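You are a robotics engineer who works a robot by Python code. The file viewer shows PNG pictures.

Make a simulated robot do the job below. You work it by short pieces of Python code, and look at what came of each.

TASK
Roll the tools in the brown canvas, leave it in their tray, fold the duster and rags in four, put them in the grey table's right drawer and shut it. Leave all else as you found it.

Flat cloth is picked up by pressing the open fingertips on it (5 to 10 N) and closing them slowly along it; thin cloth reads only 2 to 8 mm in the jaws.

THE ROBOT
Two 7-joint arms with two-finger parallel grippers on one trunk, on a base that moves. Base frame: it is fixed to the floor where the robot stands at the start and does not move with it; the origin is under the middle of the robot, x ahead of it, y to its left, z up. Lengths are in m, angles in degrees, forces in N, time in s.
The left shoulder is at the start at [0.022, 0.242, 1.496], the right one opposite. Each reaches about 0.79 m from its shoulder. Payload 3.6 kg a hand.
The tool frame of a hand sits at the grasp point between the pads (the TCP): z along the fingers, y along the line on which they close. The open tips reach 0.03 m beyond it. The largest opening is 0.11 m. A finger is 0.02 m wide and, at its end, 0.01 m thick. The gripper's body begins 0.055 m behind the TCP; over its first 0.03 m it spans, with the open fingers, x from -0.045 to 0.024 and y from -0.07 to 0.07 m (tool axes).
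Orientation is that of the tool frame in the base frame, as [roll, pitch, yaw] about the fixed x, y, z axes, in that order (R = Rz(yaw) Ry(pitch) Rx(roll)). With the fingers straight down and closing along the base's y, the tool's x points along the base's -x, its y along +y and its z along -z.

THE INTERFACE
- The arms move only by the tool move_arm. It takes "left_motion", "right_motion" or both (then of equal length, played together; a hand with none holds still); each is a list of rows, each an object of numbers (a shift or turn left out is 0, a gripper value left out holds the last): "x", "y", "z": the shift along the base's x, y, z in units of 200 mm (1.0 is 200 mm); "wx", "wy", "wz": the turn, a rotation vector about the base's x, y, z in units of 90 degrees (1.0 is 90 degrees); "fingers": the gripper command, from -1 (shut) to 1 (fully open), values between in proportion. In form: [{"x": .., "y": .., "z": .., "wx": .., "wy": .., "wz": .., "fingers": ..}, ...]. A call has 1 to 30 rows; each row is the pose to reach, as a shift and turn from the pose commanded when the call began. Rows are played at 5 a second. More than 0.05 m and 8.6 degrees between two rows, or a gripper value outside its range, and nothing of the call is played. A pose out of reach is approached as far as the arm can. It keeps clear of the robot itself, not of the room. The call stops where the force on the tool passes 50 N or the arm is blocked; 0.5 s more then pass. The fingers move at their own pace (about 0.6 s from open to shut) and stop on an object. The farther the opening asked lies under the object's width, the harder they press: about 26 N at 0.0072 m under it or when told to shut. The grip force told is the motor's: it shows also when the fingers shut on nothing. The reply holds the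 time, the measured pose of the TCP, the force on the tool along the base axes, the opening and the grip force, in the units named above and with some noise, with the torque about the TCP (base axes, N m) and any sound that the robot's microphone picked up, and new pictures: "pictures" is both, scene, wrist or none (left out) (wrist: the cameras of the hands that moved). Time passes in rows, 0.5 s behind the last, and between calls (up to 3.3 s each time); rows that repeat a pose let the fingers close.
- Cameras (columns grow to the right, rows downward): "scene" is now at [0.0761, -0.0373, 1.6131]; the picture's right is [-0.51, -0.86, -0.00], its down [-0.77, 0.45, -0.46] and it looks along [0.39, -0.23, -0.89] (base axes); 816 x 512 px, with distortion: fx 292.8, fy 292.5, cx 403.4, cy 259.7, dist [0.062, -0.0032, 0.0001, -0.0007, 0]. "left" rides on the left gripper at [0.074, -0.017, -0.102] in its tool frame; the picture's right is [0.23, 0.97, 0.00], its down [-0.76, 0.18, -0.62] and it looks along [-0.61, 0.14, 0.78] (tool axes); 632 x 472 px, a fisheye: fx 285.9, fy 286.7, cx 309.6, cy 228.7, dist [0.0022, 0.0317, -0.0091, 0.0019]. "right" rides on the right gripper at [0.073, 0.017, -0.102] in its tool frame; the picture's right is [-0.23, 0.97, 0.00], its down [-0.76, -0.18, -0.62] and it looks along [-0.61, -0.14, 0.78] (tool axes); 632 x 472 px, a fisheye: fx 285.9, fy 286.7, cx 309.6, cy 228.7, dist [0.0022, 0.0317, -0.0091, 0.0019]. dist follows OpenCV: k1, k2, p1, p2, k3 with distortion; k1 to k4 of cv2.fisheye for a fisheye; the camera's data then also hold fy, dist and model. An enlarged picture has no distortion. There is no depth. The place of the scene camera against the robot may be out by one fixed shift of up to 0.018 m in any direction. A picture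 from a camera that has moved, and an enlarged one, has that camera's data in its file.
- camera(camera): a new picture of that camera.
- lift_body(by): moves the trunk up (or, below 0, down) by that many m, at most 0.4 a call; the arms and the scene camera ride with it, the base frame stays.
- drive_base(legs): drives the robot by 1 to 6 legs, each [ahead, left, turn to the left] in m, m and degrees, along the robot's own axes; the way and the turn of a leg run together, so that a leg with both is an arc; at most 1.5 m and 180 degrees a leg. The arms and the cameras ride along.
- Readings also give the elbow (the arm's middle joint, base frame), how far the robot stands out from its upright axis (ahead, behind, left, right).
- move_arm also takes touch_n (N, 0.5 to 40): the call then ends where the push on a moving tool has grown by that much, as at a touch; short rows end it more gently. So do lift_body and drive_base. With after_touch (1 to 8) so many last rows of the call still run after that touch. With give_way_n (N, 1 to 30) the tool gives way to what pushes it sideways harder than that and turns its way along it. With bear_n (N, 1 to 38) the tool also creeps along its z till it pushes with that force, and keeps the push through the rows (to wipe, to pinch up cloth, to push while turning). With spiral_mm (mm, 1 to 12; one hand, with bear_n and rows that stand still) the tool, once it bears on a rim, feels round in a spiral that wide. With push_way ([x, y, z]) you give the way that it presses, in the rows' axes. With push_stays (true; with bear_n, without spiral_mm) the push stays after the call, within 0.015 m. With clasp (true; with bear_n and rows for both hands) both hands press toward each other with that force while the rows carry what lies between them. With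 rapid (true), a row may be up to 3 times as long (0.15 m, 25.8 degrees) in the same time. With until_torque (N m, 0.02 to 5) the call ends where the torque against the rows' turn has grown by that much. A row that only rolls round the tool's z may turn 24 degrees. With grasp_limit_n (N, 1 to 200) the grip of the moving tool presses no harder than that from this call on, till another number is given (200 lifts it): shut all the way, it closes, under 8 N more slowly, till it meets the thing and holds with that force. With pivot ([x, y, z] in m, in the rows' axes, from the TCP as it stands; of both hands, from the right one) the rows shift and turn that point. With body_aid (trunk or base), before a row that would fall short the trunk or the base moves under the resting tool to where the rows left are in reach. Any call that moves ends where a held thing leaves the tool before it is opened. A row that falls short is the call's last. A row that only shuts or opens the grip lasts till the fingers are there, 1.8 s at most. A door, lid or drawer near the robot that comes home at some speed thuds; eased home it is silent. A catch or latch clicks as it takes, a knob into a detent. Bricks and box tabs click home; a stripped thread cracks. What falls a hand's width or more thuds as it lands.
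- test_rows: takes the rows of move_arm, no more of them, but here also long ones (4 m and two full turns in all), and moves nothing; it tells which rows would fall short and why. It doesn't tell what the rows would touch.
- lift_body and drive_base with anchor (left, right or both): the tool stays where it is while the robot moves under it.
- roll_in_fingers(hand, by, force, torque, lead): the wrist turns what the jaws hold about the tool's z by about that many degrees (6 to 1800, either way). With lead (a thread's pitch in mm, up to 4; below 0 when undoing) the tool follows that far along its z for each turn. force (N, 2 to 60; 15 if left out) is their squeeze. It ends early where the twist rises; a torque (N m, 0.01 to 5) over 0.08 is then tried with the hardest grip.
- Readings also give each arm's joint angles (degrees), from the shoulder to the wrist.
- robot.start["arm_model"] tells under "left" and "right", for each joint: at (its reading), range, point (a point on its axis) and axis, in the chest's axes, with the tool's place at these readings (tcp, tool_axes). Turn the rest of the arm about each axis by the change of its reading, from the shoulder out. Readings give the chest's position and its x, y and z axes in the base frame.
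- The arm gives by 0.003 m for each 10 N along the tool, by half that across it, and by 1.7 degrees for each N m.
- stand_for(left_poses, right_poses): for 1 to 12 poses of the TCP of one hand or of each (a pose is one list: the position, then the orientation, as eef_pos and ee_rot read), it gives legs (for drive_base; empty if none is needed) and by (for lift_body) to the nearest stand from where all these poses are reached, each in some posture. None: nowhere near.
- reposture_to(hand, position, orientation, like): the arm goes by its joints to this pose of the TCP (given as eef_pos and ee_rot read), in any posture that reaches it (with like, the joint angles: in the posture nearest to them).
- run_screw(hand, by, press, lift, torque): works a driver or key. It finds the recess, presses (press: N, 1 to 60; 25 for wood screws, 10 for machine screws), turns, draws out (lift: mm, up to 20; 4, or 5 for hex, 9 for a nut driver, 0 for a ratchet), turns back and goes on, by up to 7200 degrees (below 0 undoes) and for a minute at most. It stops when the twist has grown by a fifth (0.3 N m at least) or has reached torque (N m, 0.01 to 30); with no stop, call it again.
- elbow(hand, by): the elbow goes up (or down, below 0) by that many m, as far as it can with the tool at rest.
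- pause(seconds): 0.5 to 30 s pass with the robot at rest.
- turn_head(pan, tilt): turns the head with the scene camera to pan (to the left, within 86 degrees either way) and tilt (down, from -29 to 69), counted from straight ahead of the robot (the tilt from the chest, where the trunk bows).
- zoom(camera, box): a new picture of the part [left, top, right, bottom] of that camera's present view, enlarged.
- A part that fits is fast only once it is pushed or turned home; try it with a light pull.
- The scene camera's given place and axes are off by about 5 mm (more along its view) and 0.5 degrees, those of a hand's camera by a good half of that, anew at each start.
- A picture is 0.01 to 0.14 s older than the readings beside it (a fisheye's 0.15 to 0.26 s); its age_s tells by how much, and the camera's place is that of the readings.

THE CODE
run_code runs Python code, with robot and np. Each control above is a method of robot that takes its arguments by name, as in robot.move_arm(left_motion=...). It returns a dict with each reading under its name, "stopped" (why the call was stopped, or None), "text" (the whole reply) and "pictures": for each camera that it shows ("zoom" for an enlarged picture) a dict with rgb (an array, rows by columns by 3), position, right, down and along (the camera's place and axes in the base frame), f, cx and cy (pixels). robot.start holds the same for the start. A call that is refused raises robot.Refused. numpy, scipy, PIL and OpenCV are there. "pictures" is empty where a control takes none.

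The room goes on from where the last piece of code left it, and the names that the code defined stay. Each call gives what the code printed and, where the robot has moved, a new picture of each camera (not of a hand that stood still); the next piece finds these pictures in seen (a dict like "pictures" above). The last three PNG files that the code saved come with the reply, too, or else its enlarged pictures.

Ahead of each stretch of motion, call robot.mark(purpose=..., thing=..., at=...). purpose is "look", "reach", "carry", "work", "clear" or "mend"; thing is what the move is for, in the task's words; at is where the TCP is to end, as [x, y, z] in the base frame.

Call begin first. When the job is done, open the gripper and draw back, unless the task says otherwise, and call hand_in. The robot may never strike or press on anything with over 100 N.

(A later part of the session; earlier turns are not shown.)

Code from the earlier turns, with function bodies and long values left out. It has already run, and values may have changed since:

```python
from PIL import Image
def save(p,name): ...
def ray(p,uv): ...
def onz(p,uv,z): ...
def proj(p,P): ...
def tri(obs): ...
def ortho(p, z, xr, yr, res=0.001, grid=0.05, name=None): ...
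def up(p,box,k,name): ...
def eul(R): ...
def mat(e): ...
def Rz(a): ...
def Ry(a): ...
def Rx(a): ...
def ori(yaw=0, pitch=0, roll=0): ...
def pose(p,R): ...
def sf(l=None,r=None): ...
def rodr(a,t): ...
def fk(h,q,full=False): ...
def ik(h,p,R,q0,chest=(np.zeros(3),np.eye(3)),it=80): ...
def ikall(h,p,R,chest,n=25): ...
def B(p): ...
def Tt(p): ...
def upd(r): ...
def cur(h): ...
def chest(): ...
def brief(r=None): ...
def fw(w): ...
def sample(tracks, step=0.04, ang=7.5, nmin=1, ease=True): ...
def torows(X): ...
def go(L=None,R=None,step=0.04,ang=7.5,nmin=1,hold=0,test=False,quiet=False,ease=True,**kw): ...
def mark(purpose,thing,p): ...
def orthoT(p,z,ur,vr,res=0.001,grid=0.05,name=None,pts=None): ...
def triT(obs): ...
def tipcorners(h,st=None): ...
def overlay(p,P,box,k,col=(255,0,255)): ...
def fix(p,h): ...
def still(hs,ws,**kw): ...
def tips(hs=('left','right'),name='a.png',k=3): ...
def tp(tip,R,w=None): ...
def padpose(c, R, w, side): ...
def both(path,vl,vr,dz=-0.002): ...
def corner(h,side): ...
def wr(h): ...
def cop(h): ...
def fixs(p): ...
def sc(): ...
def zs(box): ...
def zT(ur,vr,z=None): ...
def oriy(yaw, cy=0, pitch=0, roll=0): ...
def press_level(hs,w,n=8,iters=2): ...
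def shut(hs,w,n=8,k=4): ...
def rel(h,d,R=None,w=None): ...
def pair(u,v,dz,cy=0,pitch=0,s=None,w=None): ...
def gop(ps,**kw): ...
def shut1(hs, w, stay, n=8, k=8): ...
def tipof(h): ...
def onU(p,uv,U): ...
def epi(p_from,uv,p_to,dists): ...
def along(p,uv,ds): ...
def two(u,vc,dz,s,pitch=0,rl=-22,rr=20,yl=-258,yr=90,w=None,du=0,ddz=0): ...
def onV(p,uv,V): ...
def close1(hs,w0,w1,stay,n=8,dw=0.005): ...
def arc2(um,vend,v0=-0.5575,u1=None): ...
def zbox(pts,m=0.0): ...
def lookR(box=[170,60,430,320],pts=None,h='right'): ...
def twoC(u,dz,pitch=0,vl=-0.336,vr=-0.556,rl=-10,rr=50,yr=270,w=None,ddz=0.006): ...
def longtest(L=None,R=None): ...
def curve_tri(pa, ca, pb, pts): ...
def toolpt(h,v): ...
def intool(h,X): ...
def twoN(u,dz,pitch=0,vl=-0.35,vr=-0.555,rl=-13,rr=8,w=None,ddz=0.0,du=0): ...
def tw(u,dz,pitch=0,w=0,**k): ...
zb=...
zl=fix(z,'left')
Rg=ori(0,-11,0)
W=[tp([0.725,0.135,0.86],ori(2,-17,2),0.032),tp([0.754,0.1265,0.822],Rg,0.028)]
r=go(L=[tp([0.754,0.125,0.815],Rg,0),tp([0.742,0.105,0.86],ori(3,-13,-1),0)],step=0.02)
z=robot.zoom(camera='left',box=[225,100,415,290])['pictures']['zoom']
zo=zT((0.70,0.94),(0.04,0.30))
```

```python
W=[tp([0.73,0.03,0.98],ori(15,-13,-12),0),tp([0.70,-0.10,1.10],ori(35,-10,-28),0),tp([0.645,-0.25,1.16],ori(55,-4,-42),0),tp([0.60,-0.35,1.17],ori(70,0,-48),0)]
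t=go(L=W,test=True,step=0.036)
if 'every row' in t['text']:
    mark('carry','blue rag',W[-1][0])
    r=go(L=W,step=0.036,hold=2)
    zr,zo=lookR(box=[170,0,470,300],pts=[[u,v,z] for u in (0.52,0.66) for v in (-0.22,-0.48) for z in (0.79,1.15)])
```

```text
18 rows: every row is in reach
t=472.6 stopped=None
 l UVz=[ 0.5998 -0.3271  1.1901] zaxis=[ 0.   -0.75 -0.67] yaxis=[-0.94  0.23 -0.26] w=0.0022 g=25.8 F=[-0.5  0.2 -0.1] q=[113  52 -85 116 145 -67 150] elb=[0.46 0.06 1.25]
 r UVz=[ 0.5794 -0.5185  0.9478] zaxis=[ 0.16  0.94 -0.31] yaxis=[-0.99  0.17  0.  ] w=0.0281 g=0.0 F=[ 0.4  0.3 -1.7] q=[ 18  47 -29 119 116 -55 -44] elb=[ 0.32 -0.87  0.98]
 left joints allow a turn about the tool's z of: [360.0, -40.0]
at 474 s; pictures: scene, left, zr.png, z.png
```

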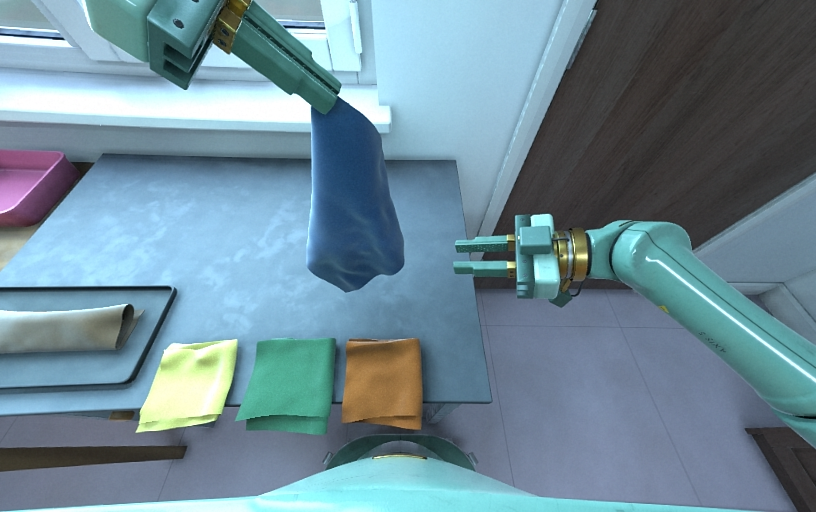

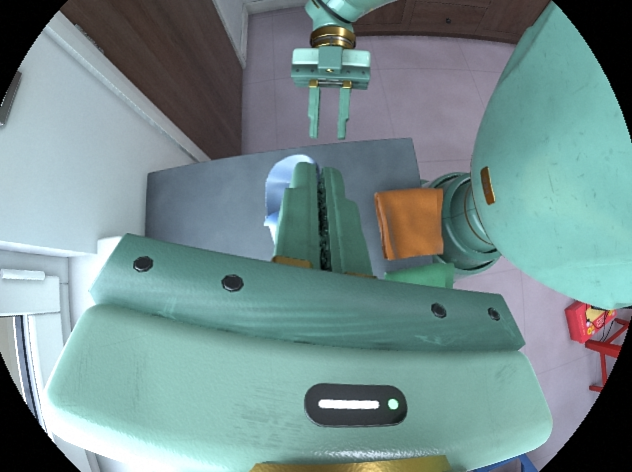

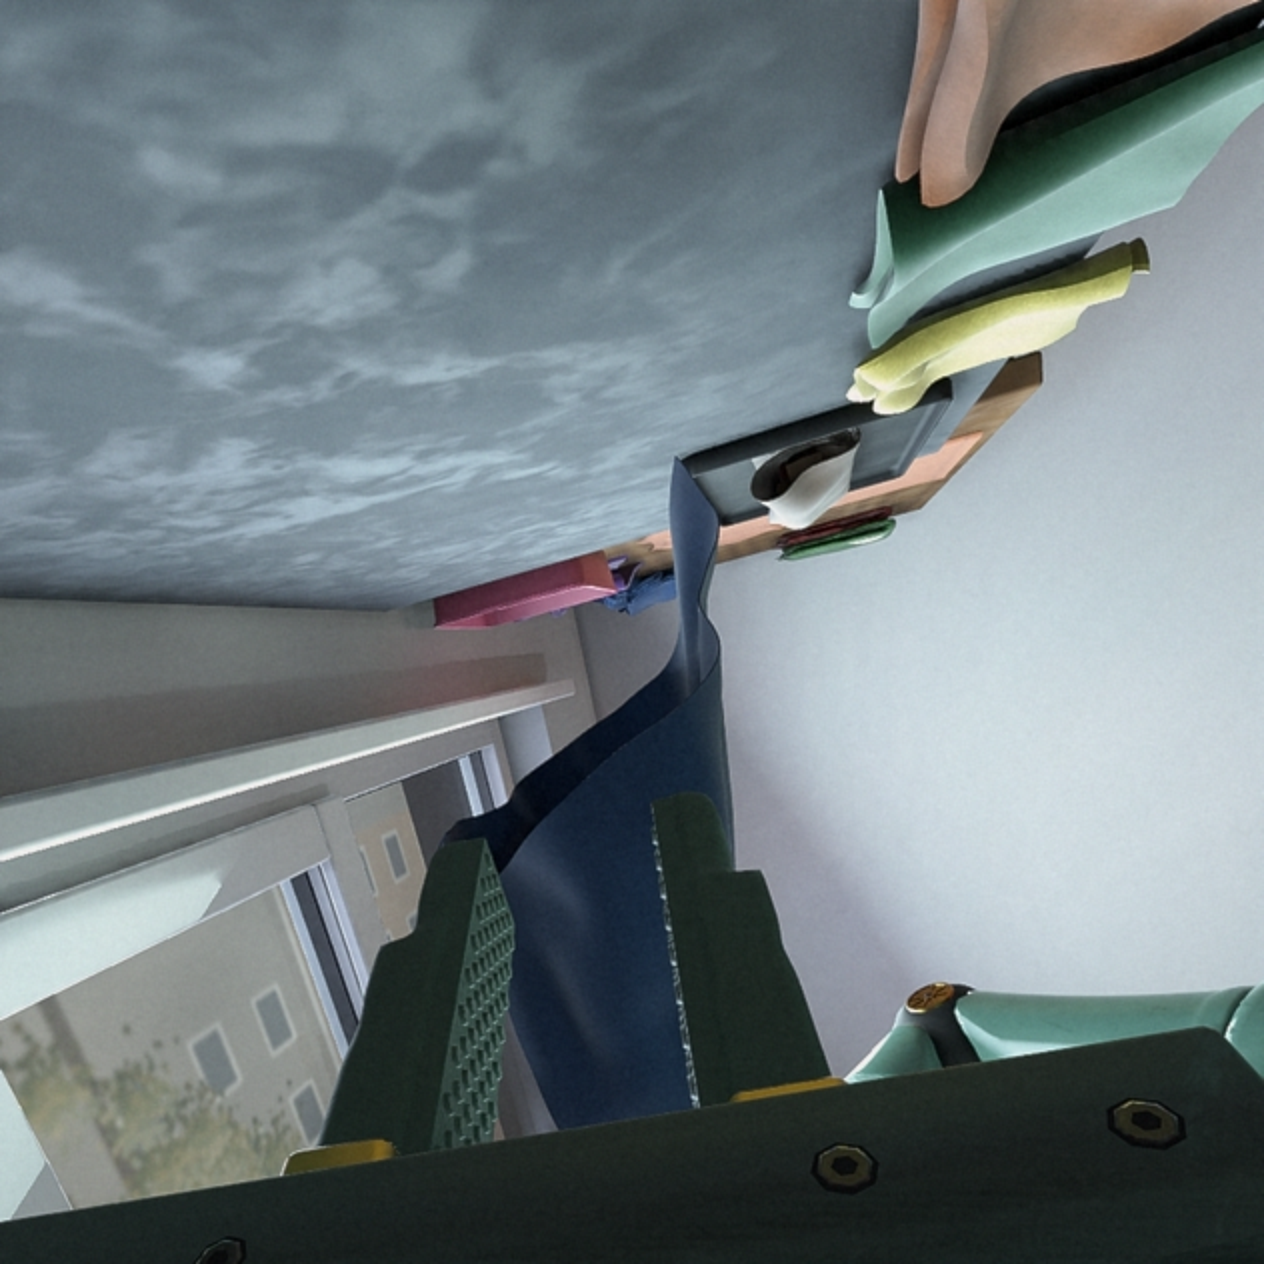

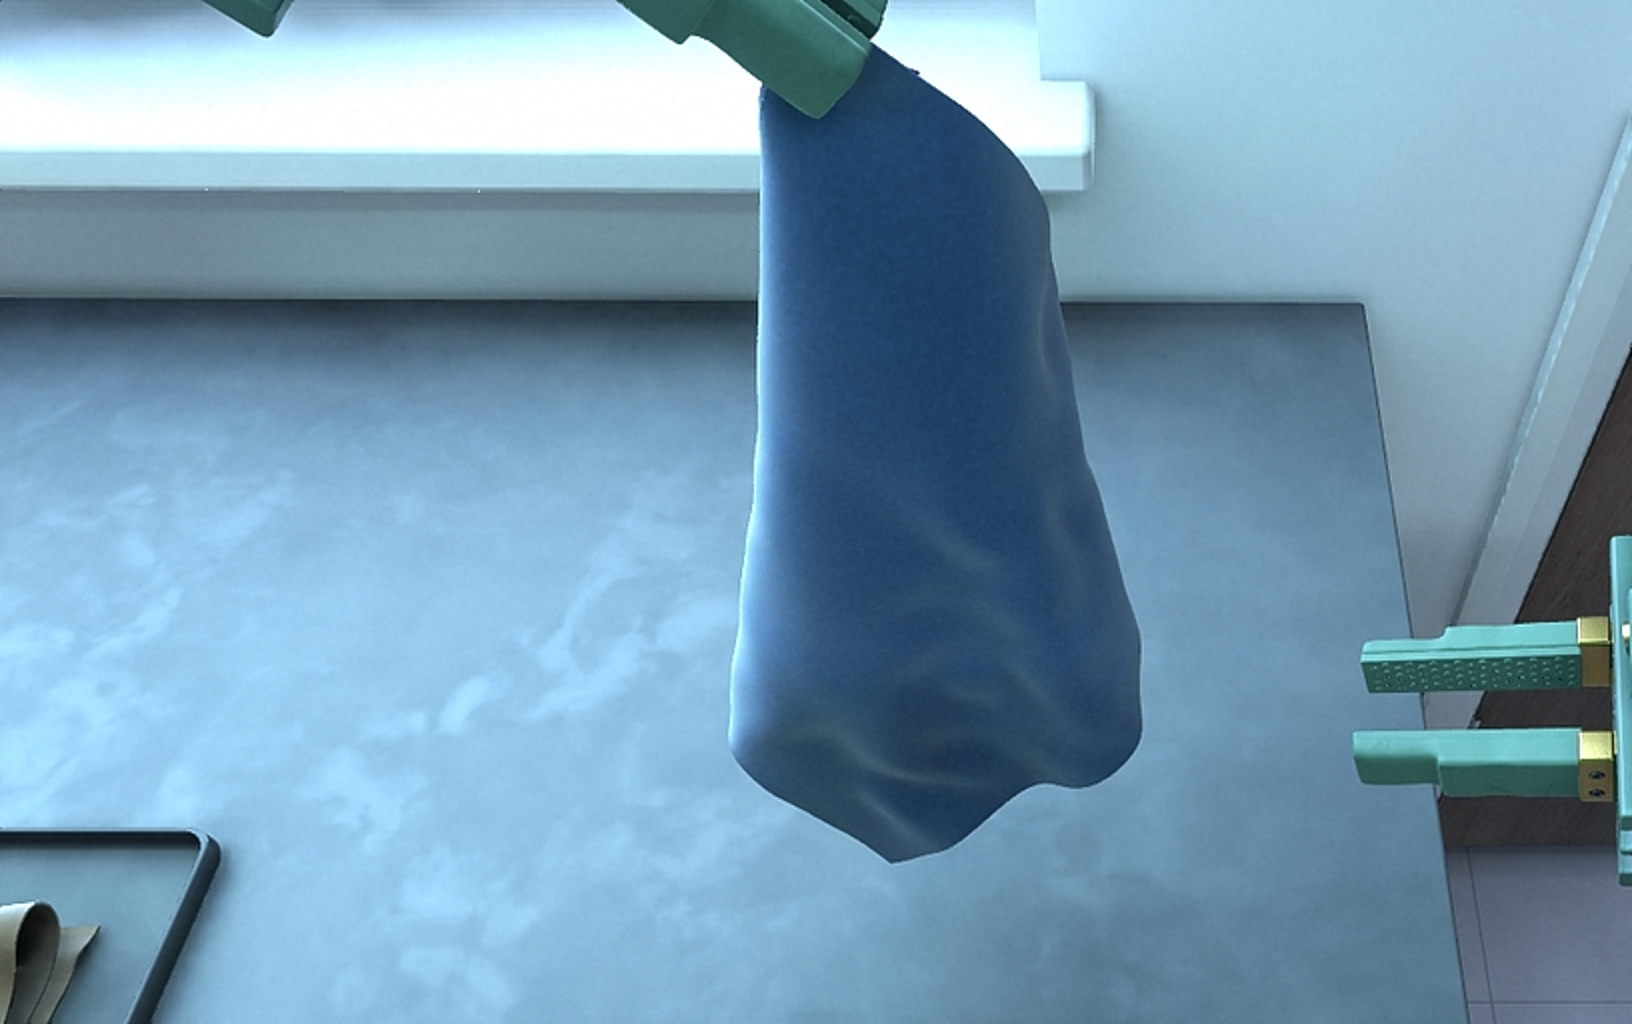

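```python
z=robot.zoom(camera='left',box=[235,140,365,270])['pictures']['zoom']; zl=fix(z,'left'); Image.fromarray(z['rgb']).resize((1264,1264),Image.BICUBIC).save('zl.png')
zr,zo=lookR(box=[235,90,375,230],pts=[[u,v,z] for u in (0.54,0.66) for v in (-0.25,-0.45) for z in (0.82,1.0)])
a=(np.clip((zr['rgb']/255.)**0.55,0,1)*255).astype(np.uint8); Image.fromarray(a).resize((1264,1264),Image.BICUBIC).save('zr.png')
```

```text
at 478 s; pictures: zl.png, z.png, zr.png
```

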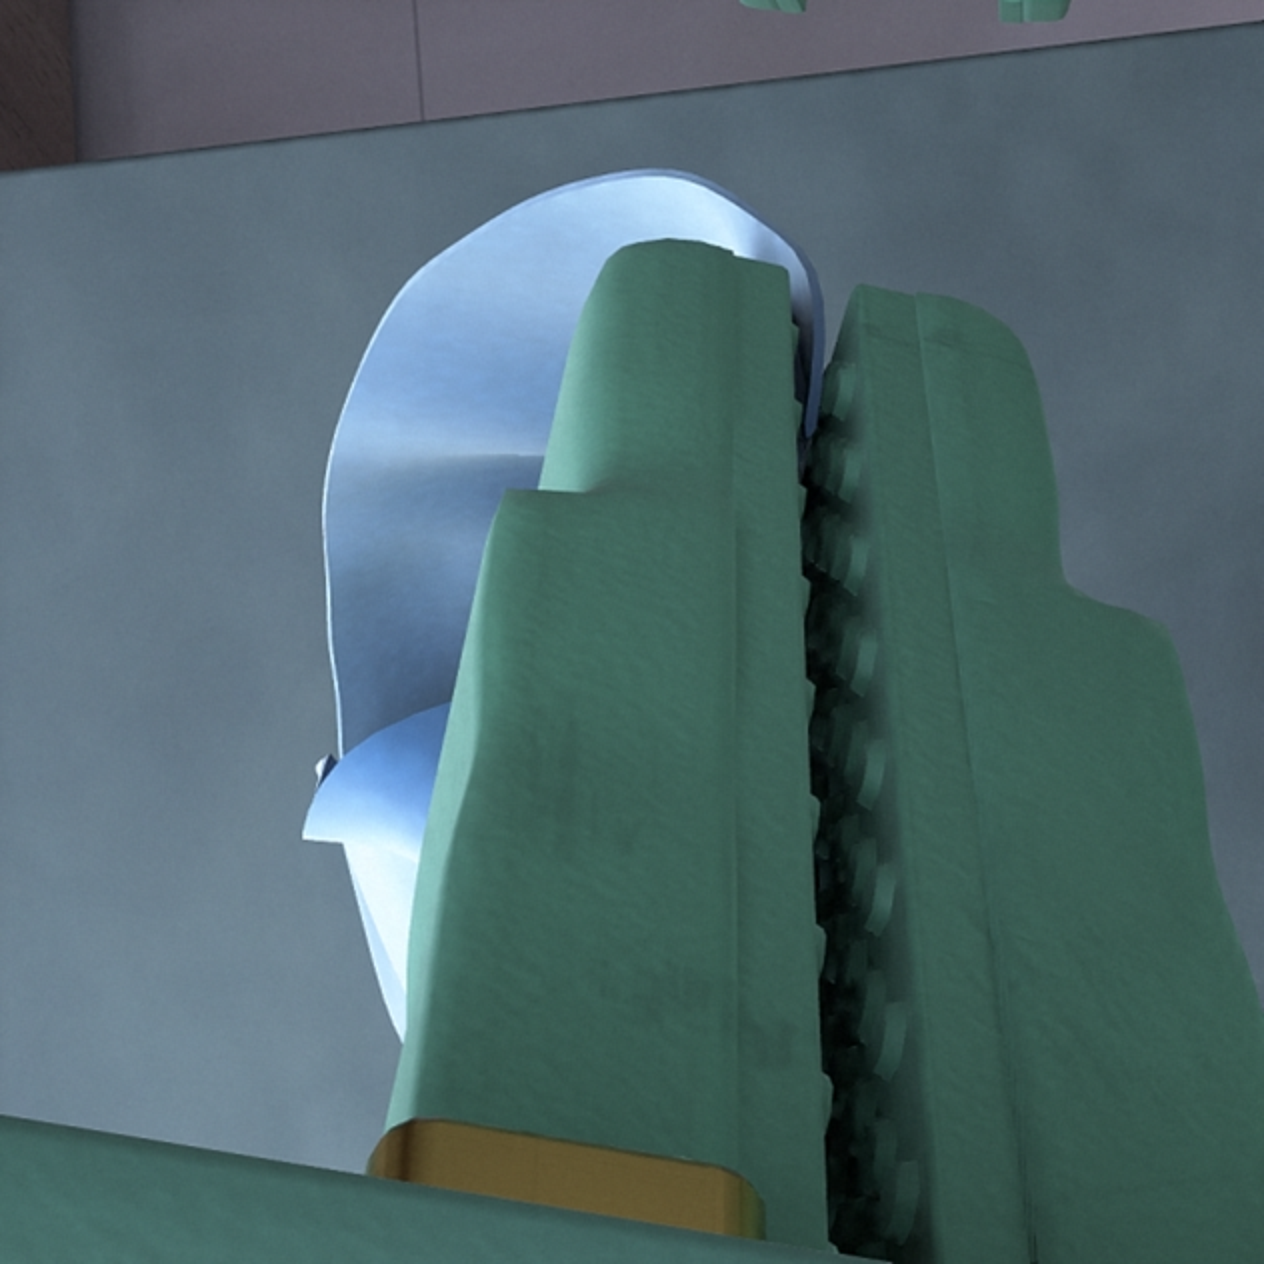

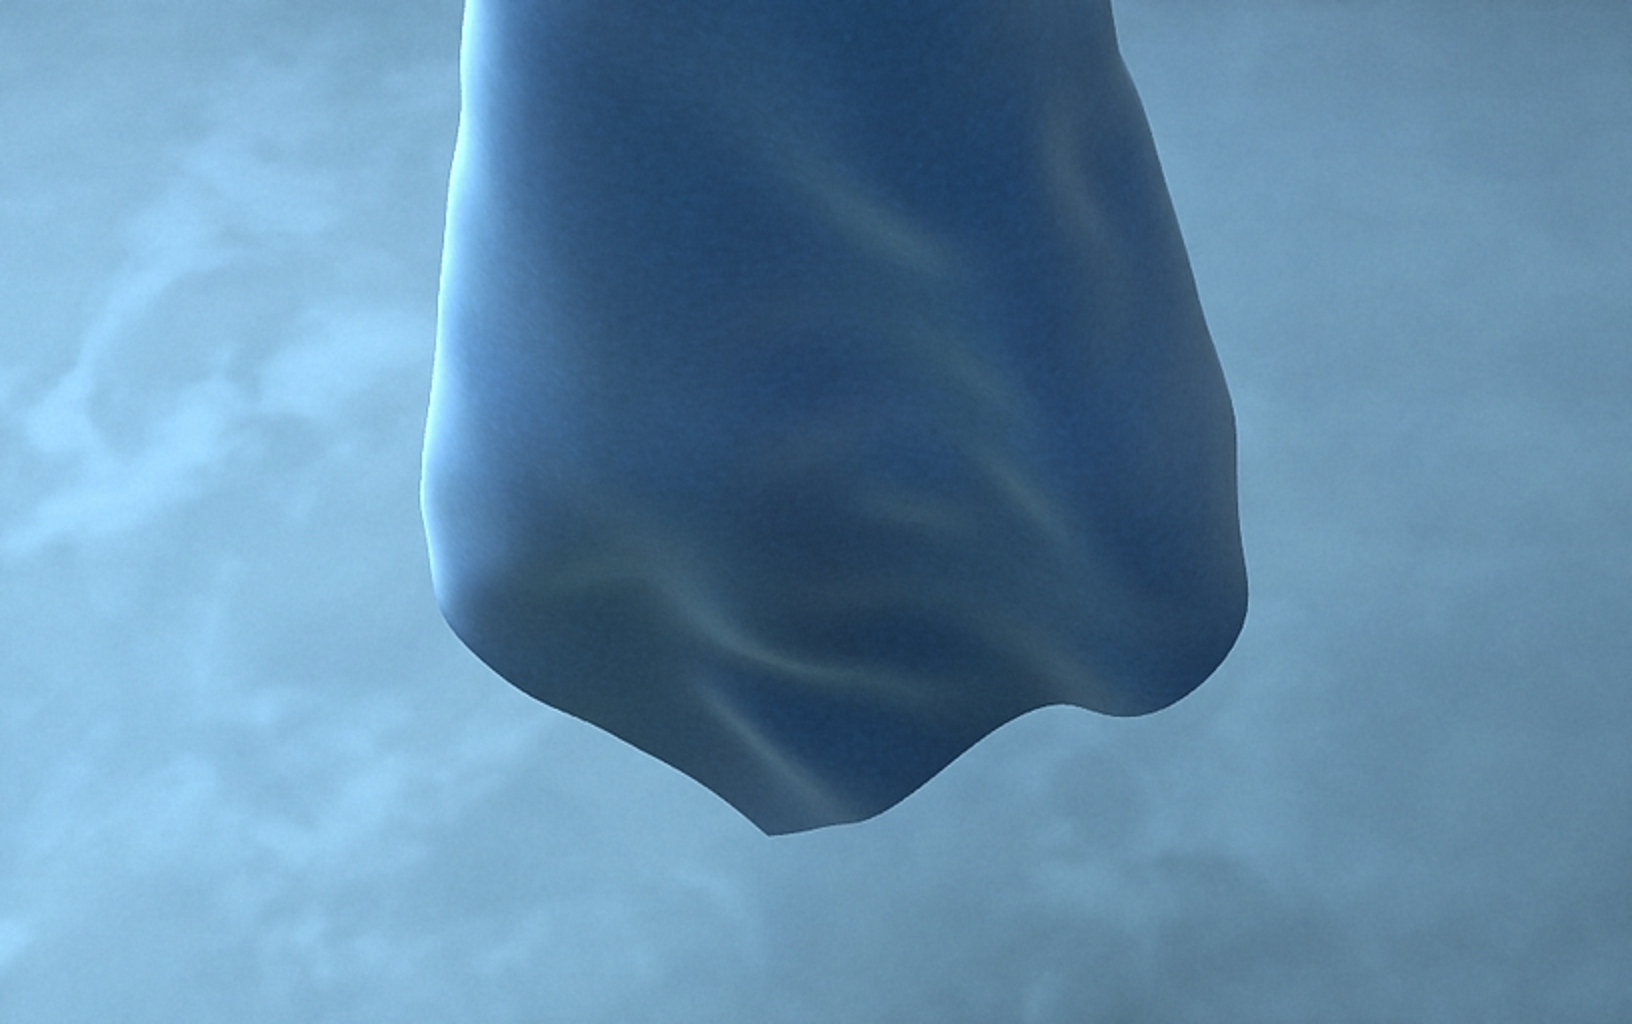

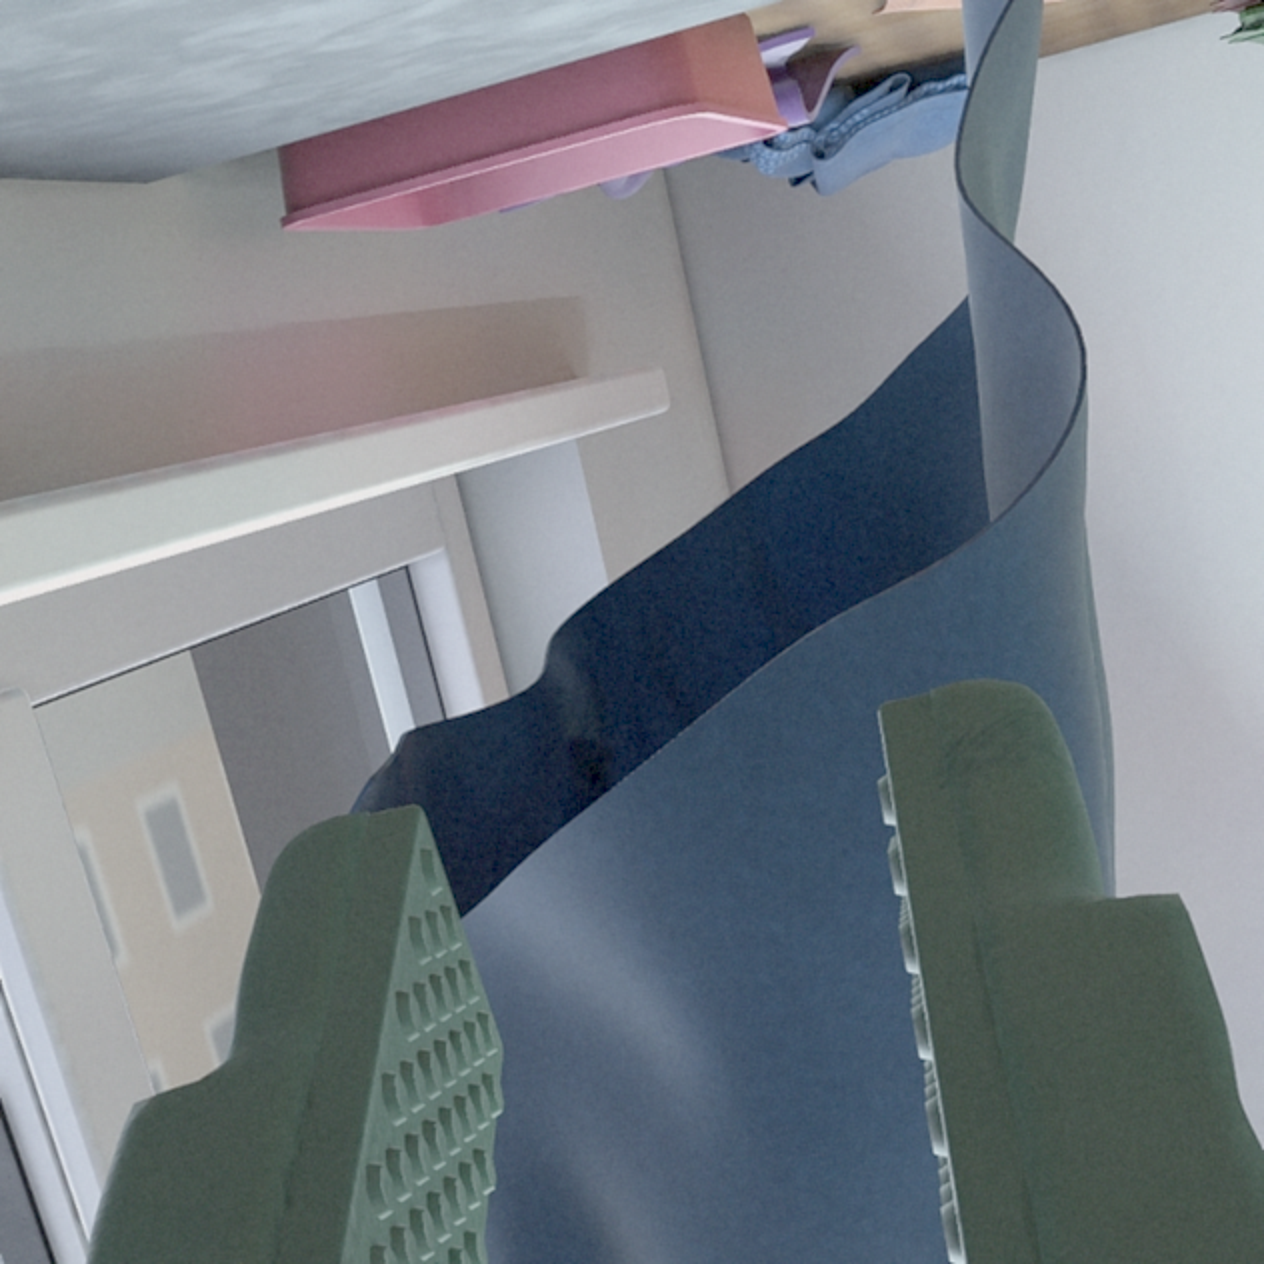

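```python
W=[tp([0.59,-0.35,1.17],oriy(-90,110,0,15),0)]
t=go(L=W,test=True,ang=5)
if 'every row' in t['text']:
    mark('work','blue rag',W[-1][0])
    r=go(L=W,ang=5,hold=2)
    zr,zo=lookR(box=[200,40,440,280],pts=[[u,v,z] for u in (0.52,0.66) for v in (-0.25,-0.50) for z in (0.82,1.15)])
    a=(np.clip((zr['rgb']/255.)**0.6,0,1)*255).astype(np.uint8); Image.fromarray(a).resize((1264,1264),Image.BICUBIC).save('zr.png')
```

```text
14 rows: left hand would fall short: row 11, 12, 13, 14 (row 11: joint 5 at its end (1 is at the shoulder); short by 0.003 m and 5.0 degrees; another posture of the arm reaches the last pose; with body_aid the robot looks for a place from which the rows are in reach)
at 478 s; pictures: scene
```

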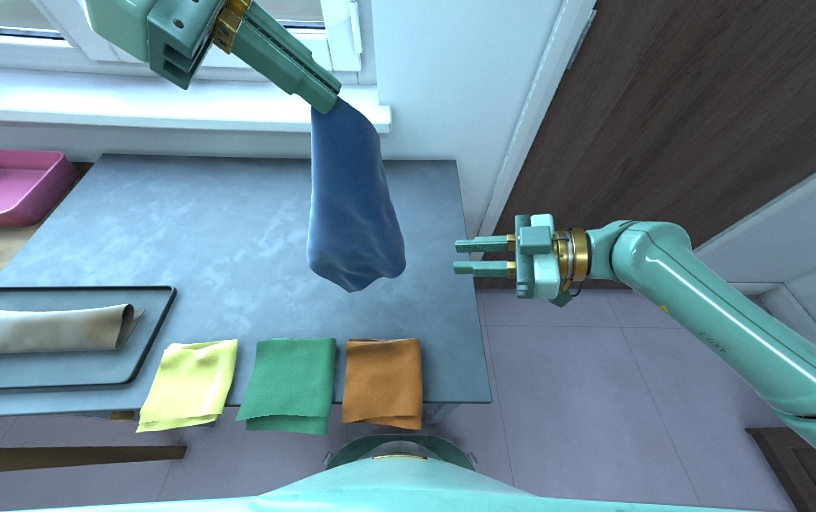

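```python
for (u,v,zz,yaw,pi,ro) in [(0.59,-0.35,1.16,22,8,-14),(0.59,-0.35,1.15,25,5,-12),(0.59,-0.35,1.15,22,10,-10),(0.59,-0.33,1.14,22,12,-10),(0.60,-0.35,1.15,25,0,-15)]:
    print(u,v,zz,yaw,pi,ro,end=': '); t=go(L=[tp([u,v,zz],ori(yaw,pi,ro),0)],test=True,ang=5)
```

```text
0.59 -0.35 1.16 22 8 -14: 13 rows: every row is in reach
0.59 -0.35 1.15 25 5 -12: 13 rows: every row is in reach
0.59 -0.35 1.15 22 10 -10: 13 rows: every row is in reach
0.59 -0.33 1.14 22 12 -10: 13 rows: every row is in reach
0.6 -0.35 1.15 25 0 -15: 13 rows: every row is in reach
at 478 s; pictures: scene
```

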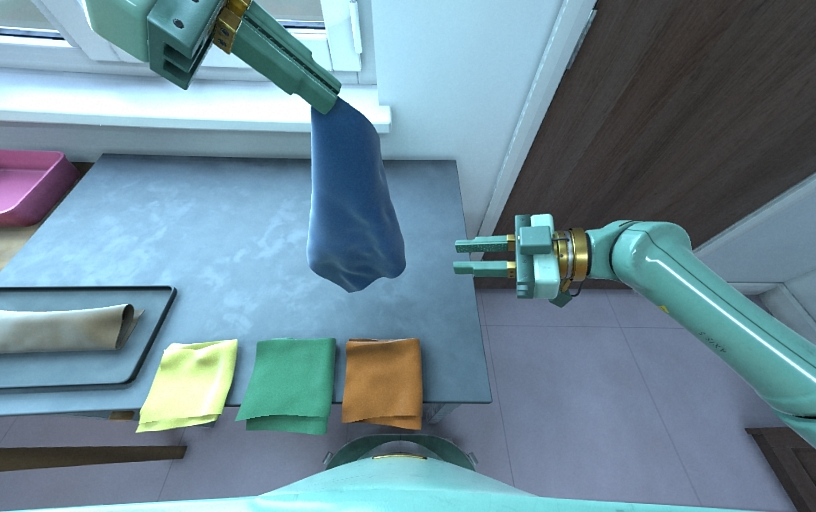

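```python
W=[tp([0.59,-0.35,1.16],ori(22,8,-14),0)]
mark('work','blue rag',W[-1][0])
r=go(L=W,ang=5,hold=2)
def lookB(box,pts,h='right'):
    zr,zo=lookR(box=box,pts=pts,h=h)
    a=(np.clip((zr['rgb']/255.)**0.6,0,1)*255).astype(np.uint8); Image.fromarray(a).resize((1264,1264),Image.BICUBIC).save('zr.png')
    return zr,zo
zr,zo=lookB([200,40,440,280],[[u,v,z] for u in (0.52,0.66) for v in (-0.25,-0.50) for z in (0.82,1.15)])
```

```text
t=480.7 stopped=None
 l UVz=[ 0.5944 -0.3433  1.1887] zaxis=[-0.13 -0.24 -0.96] yaxis=[-0.41  0.9  -0.17] w=0.0022 g=25.1 F=[ 0.1  0.4 -0.1] q=[ 122   30  -88  101  159 -107  131] elb=[ 0.51 -0.04  1.31]
 r UVz=[ 0.5794 -0.5186  0.9478] zaxis=[ 0.16  0.94 -0.31] yaxis=[-0.99  0.17  0.  ] w=0.0281 g=0.0 F=[ 0.5  0.3 -1.7] q=[ 18  47 -29 119 116 -55 -44] elb=[ 0.32 -0.87  0.98]
 left joints allow a turn about the tool's z of: [330.0, -50.0]
at 482 s; pictures: scene, left, z.png, zr.png
```

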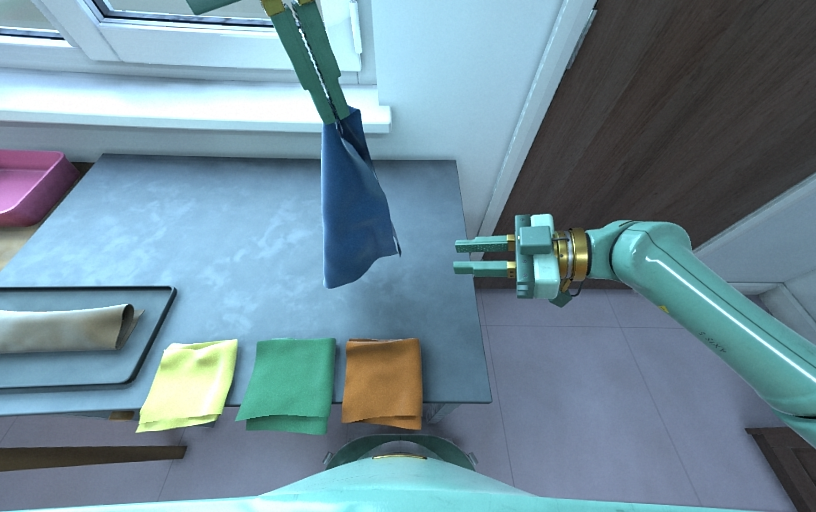

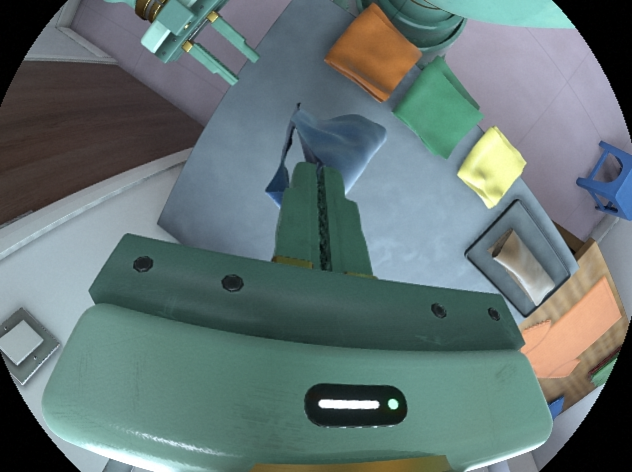

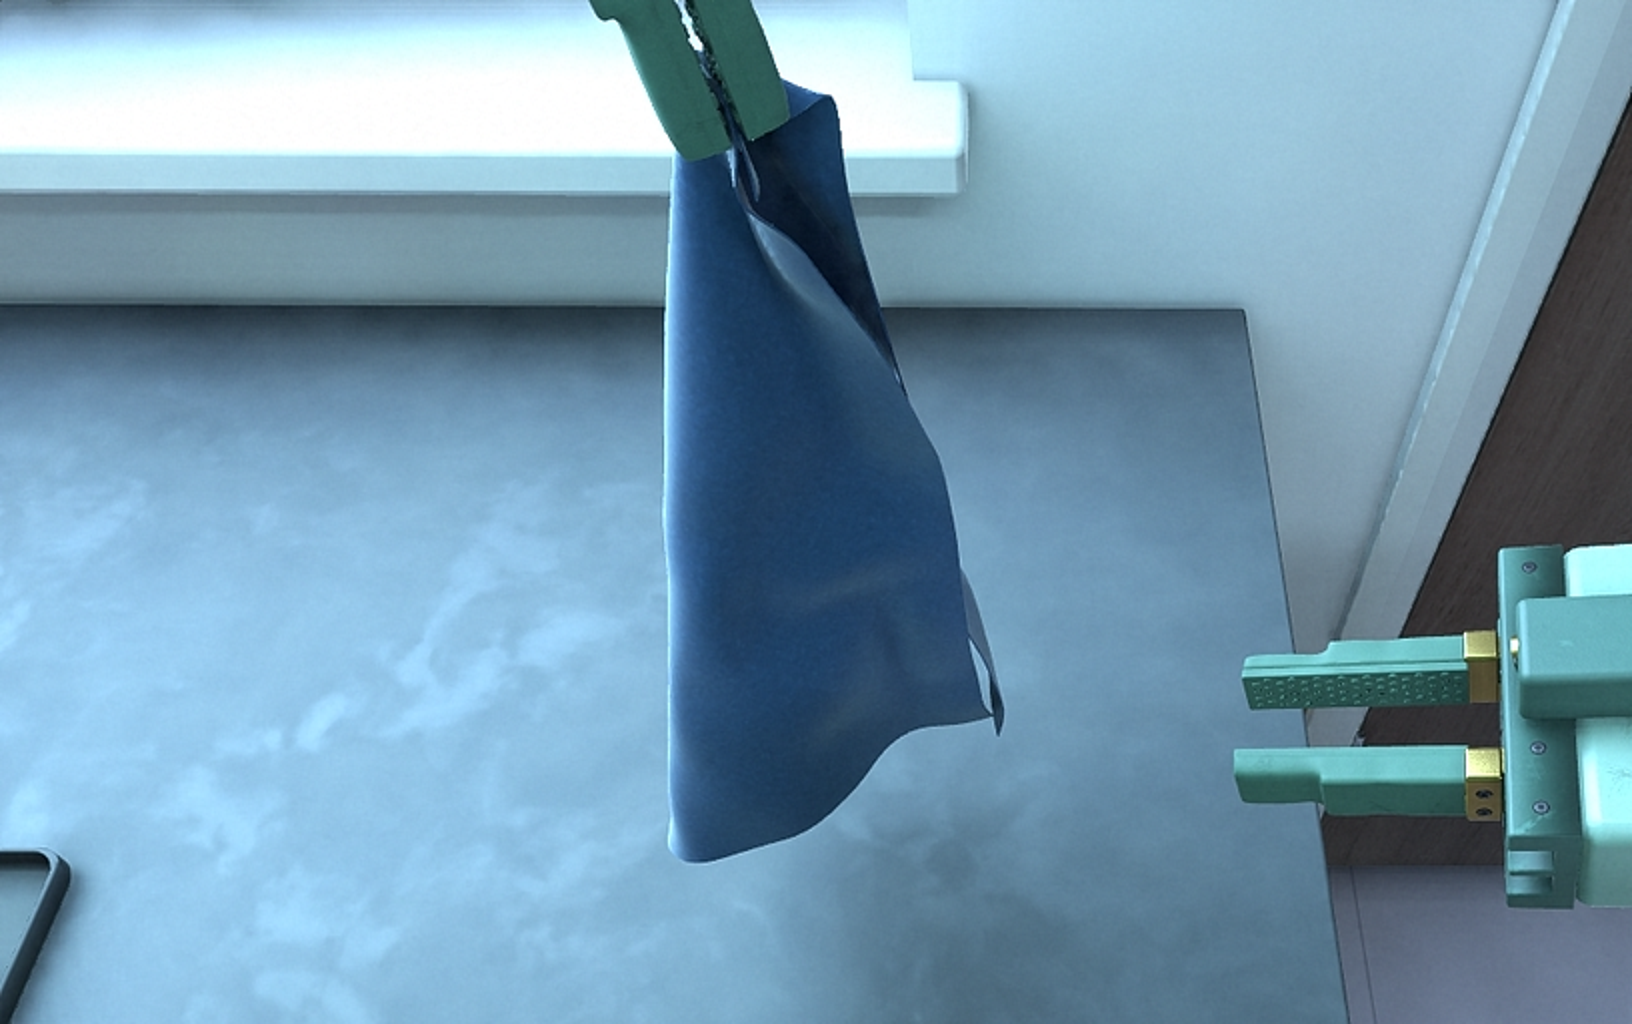

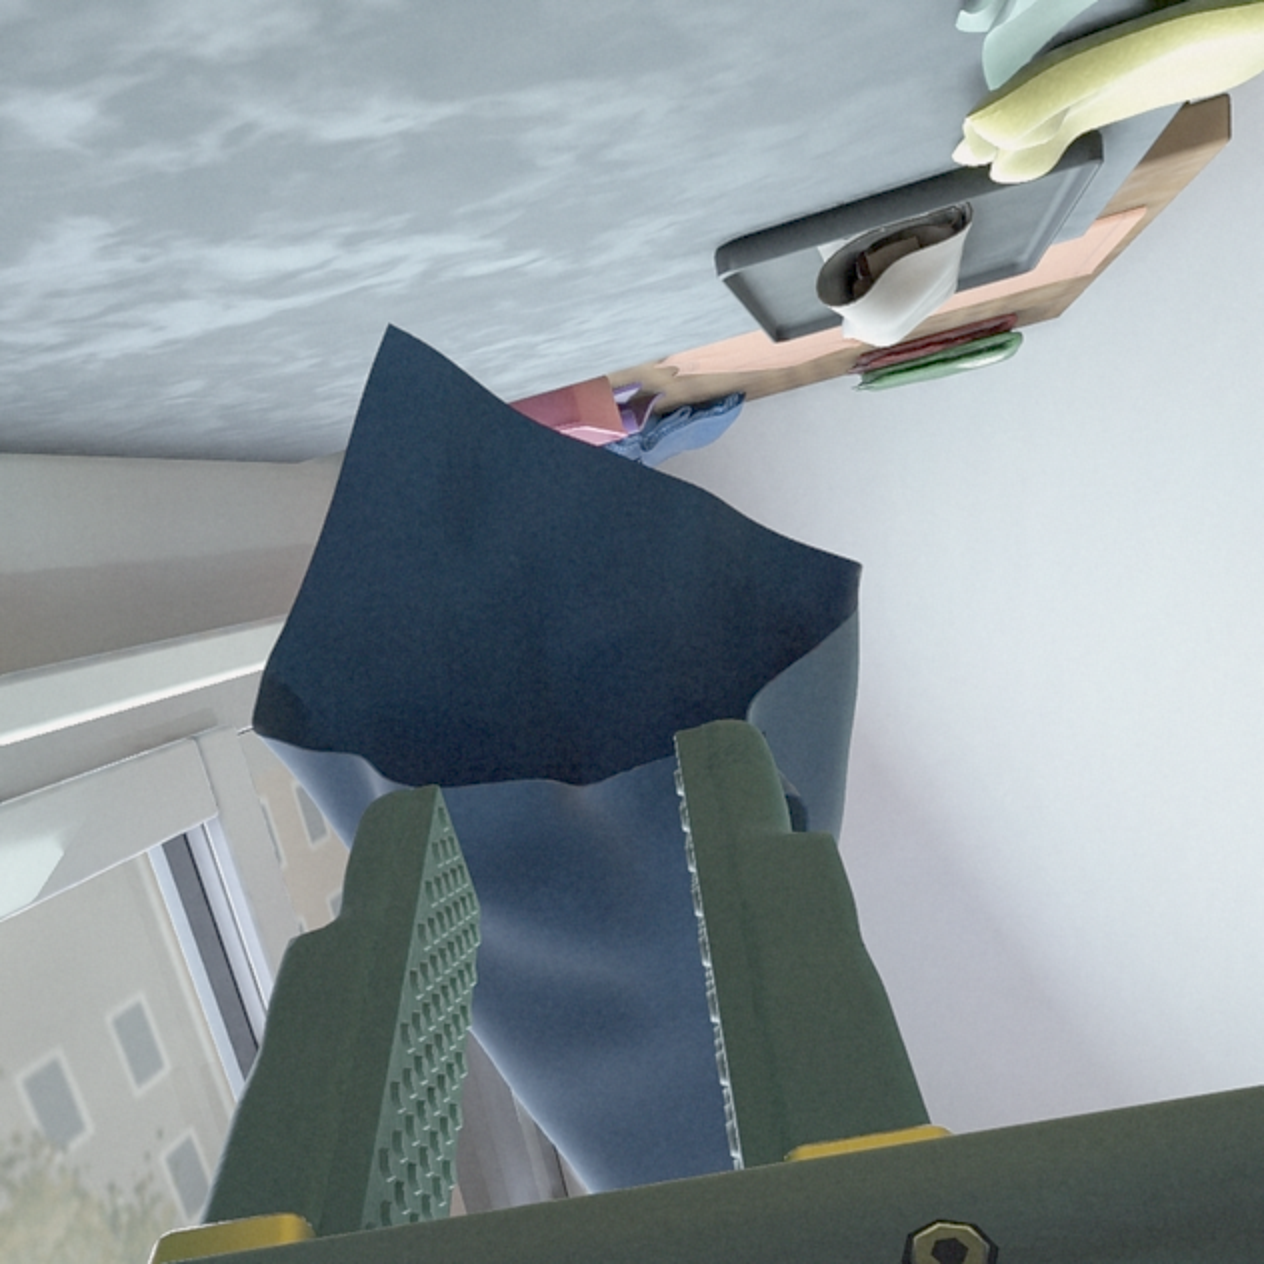

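```python
z=robot.zoom(camera='left',box=[250,85,400,235])['pictures']['zoom']; zl=fix(z,'left'); a=(np.clip((z['rgb']/255.)**0.7,0,1)*255).astype(np.uint8); Image.fromarray(a).resize((1264,1264),Image.BICUBIC).save('zl.png')
zr,zo=lookB([280,110,400,230],[[u,v,z] for u in (0.55,0.63) for v in (-0.33,-0.45) for z in (0.91,1.02)])
```

```text
at 484 s; pictures: zl.png, z.png, zr.png
```

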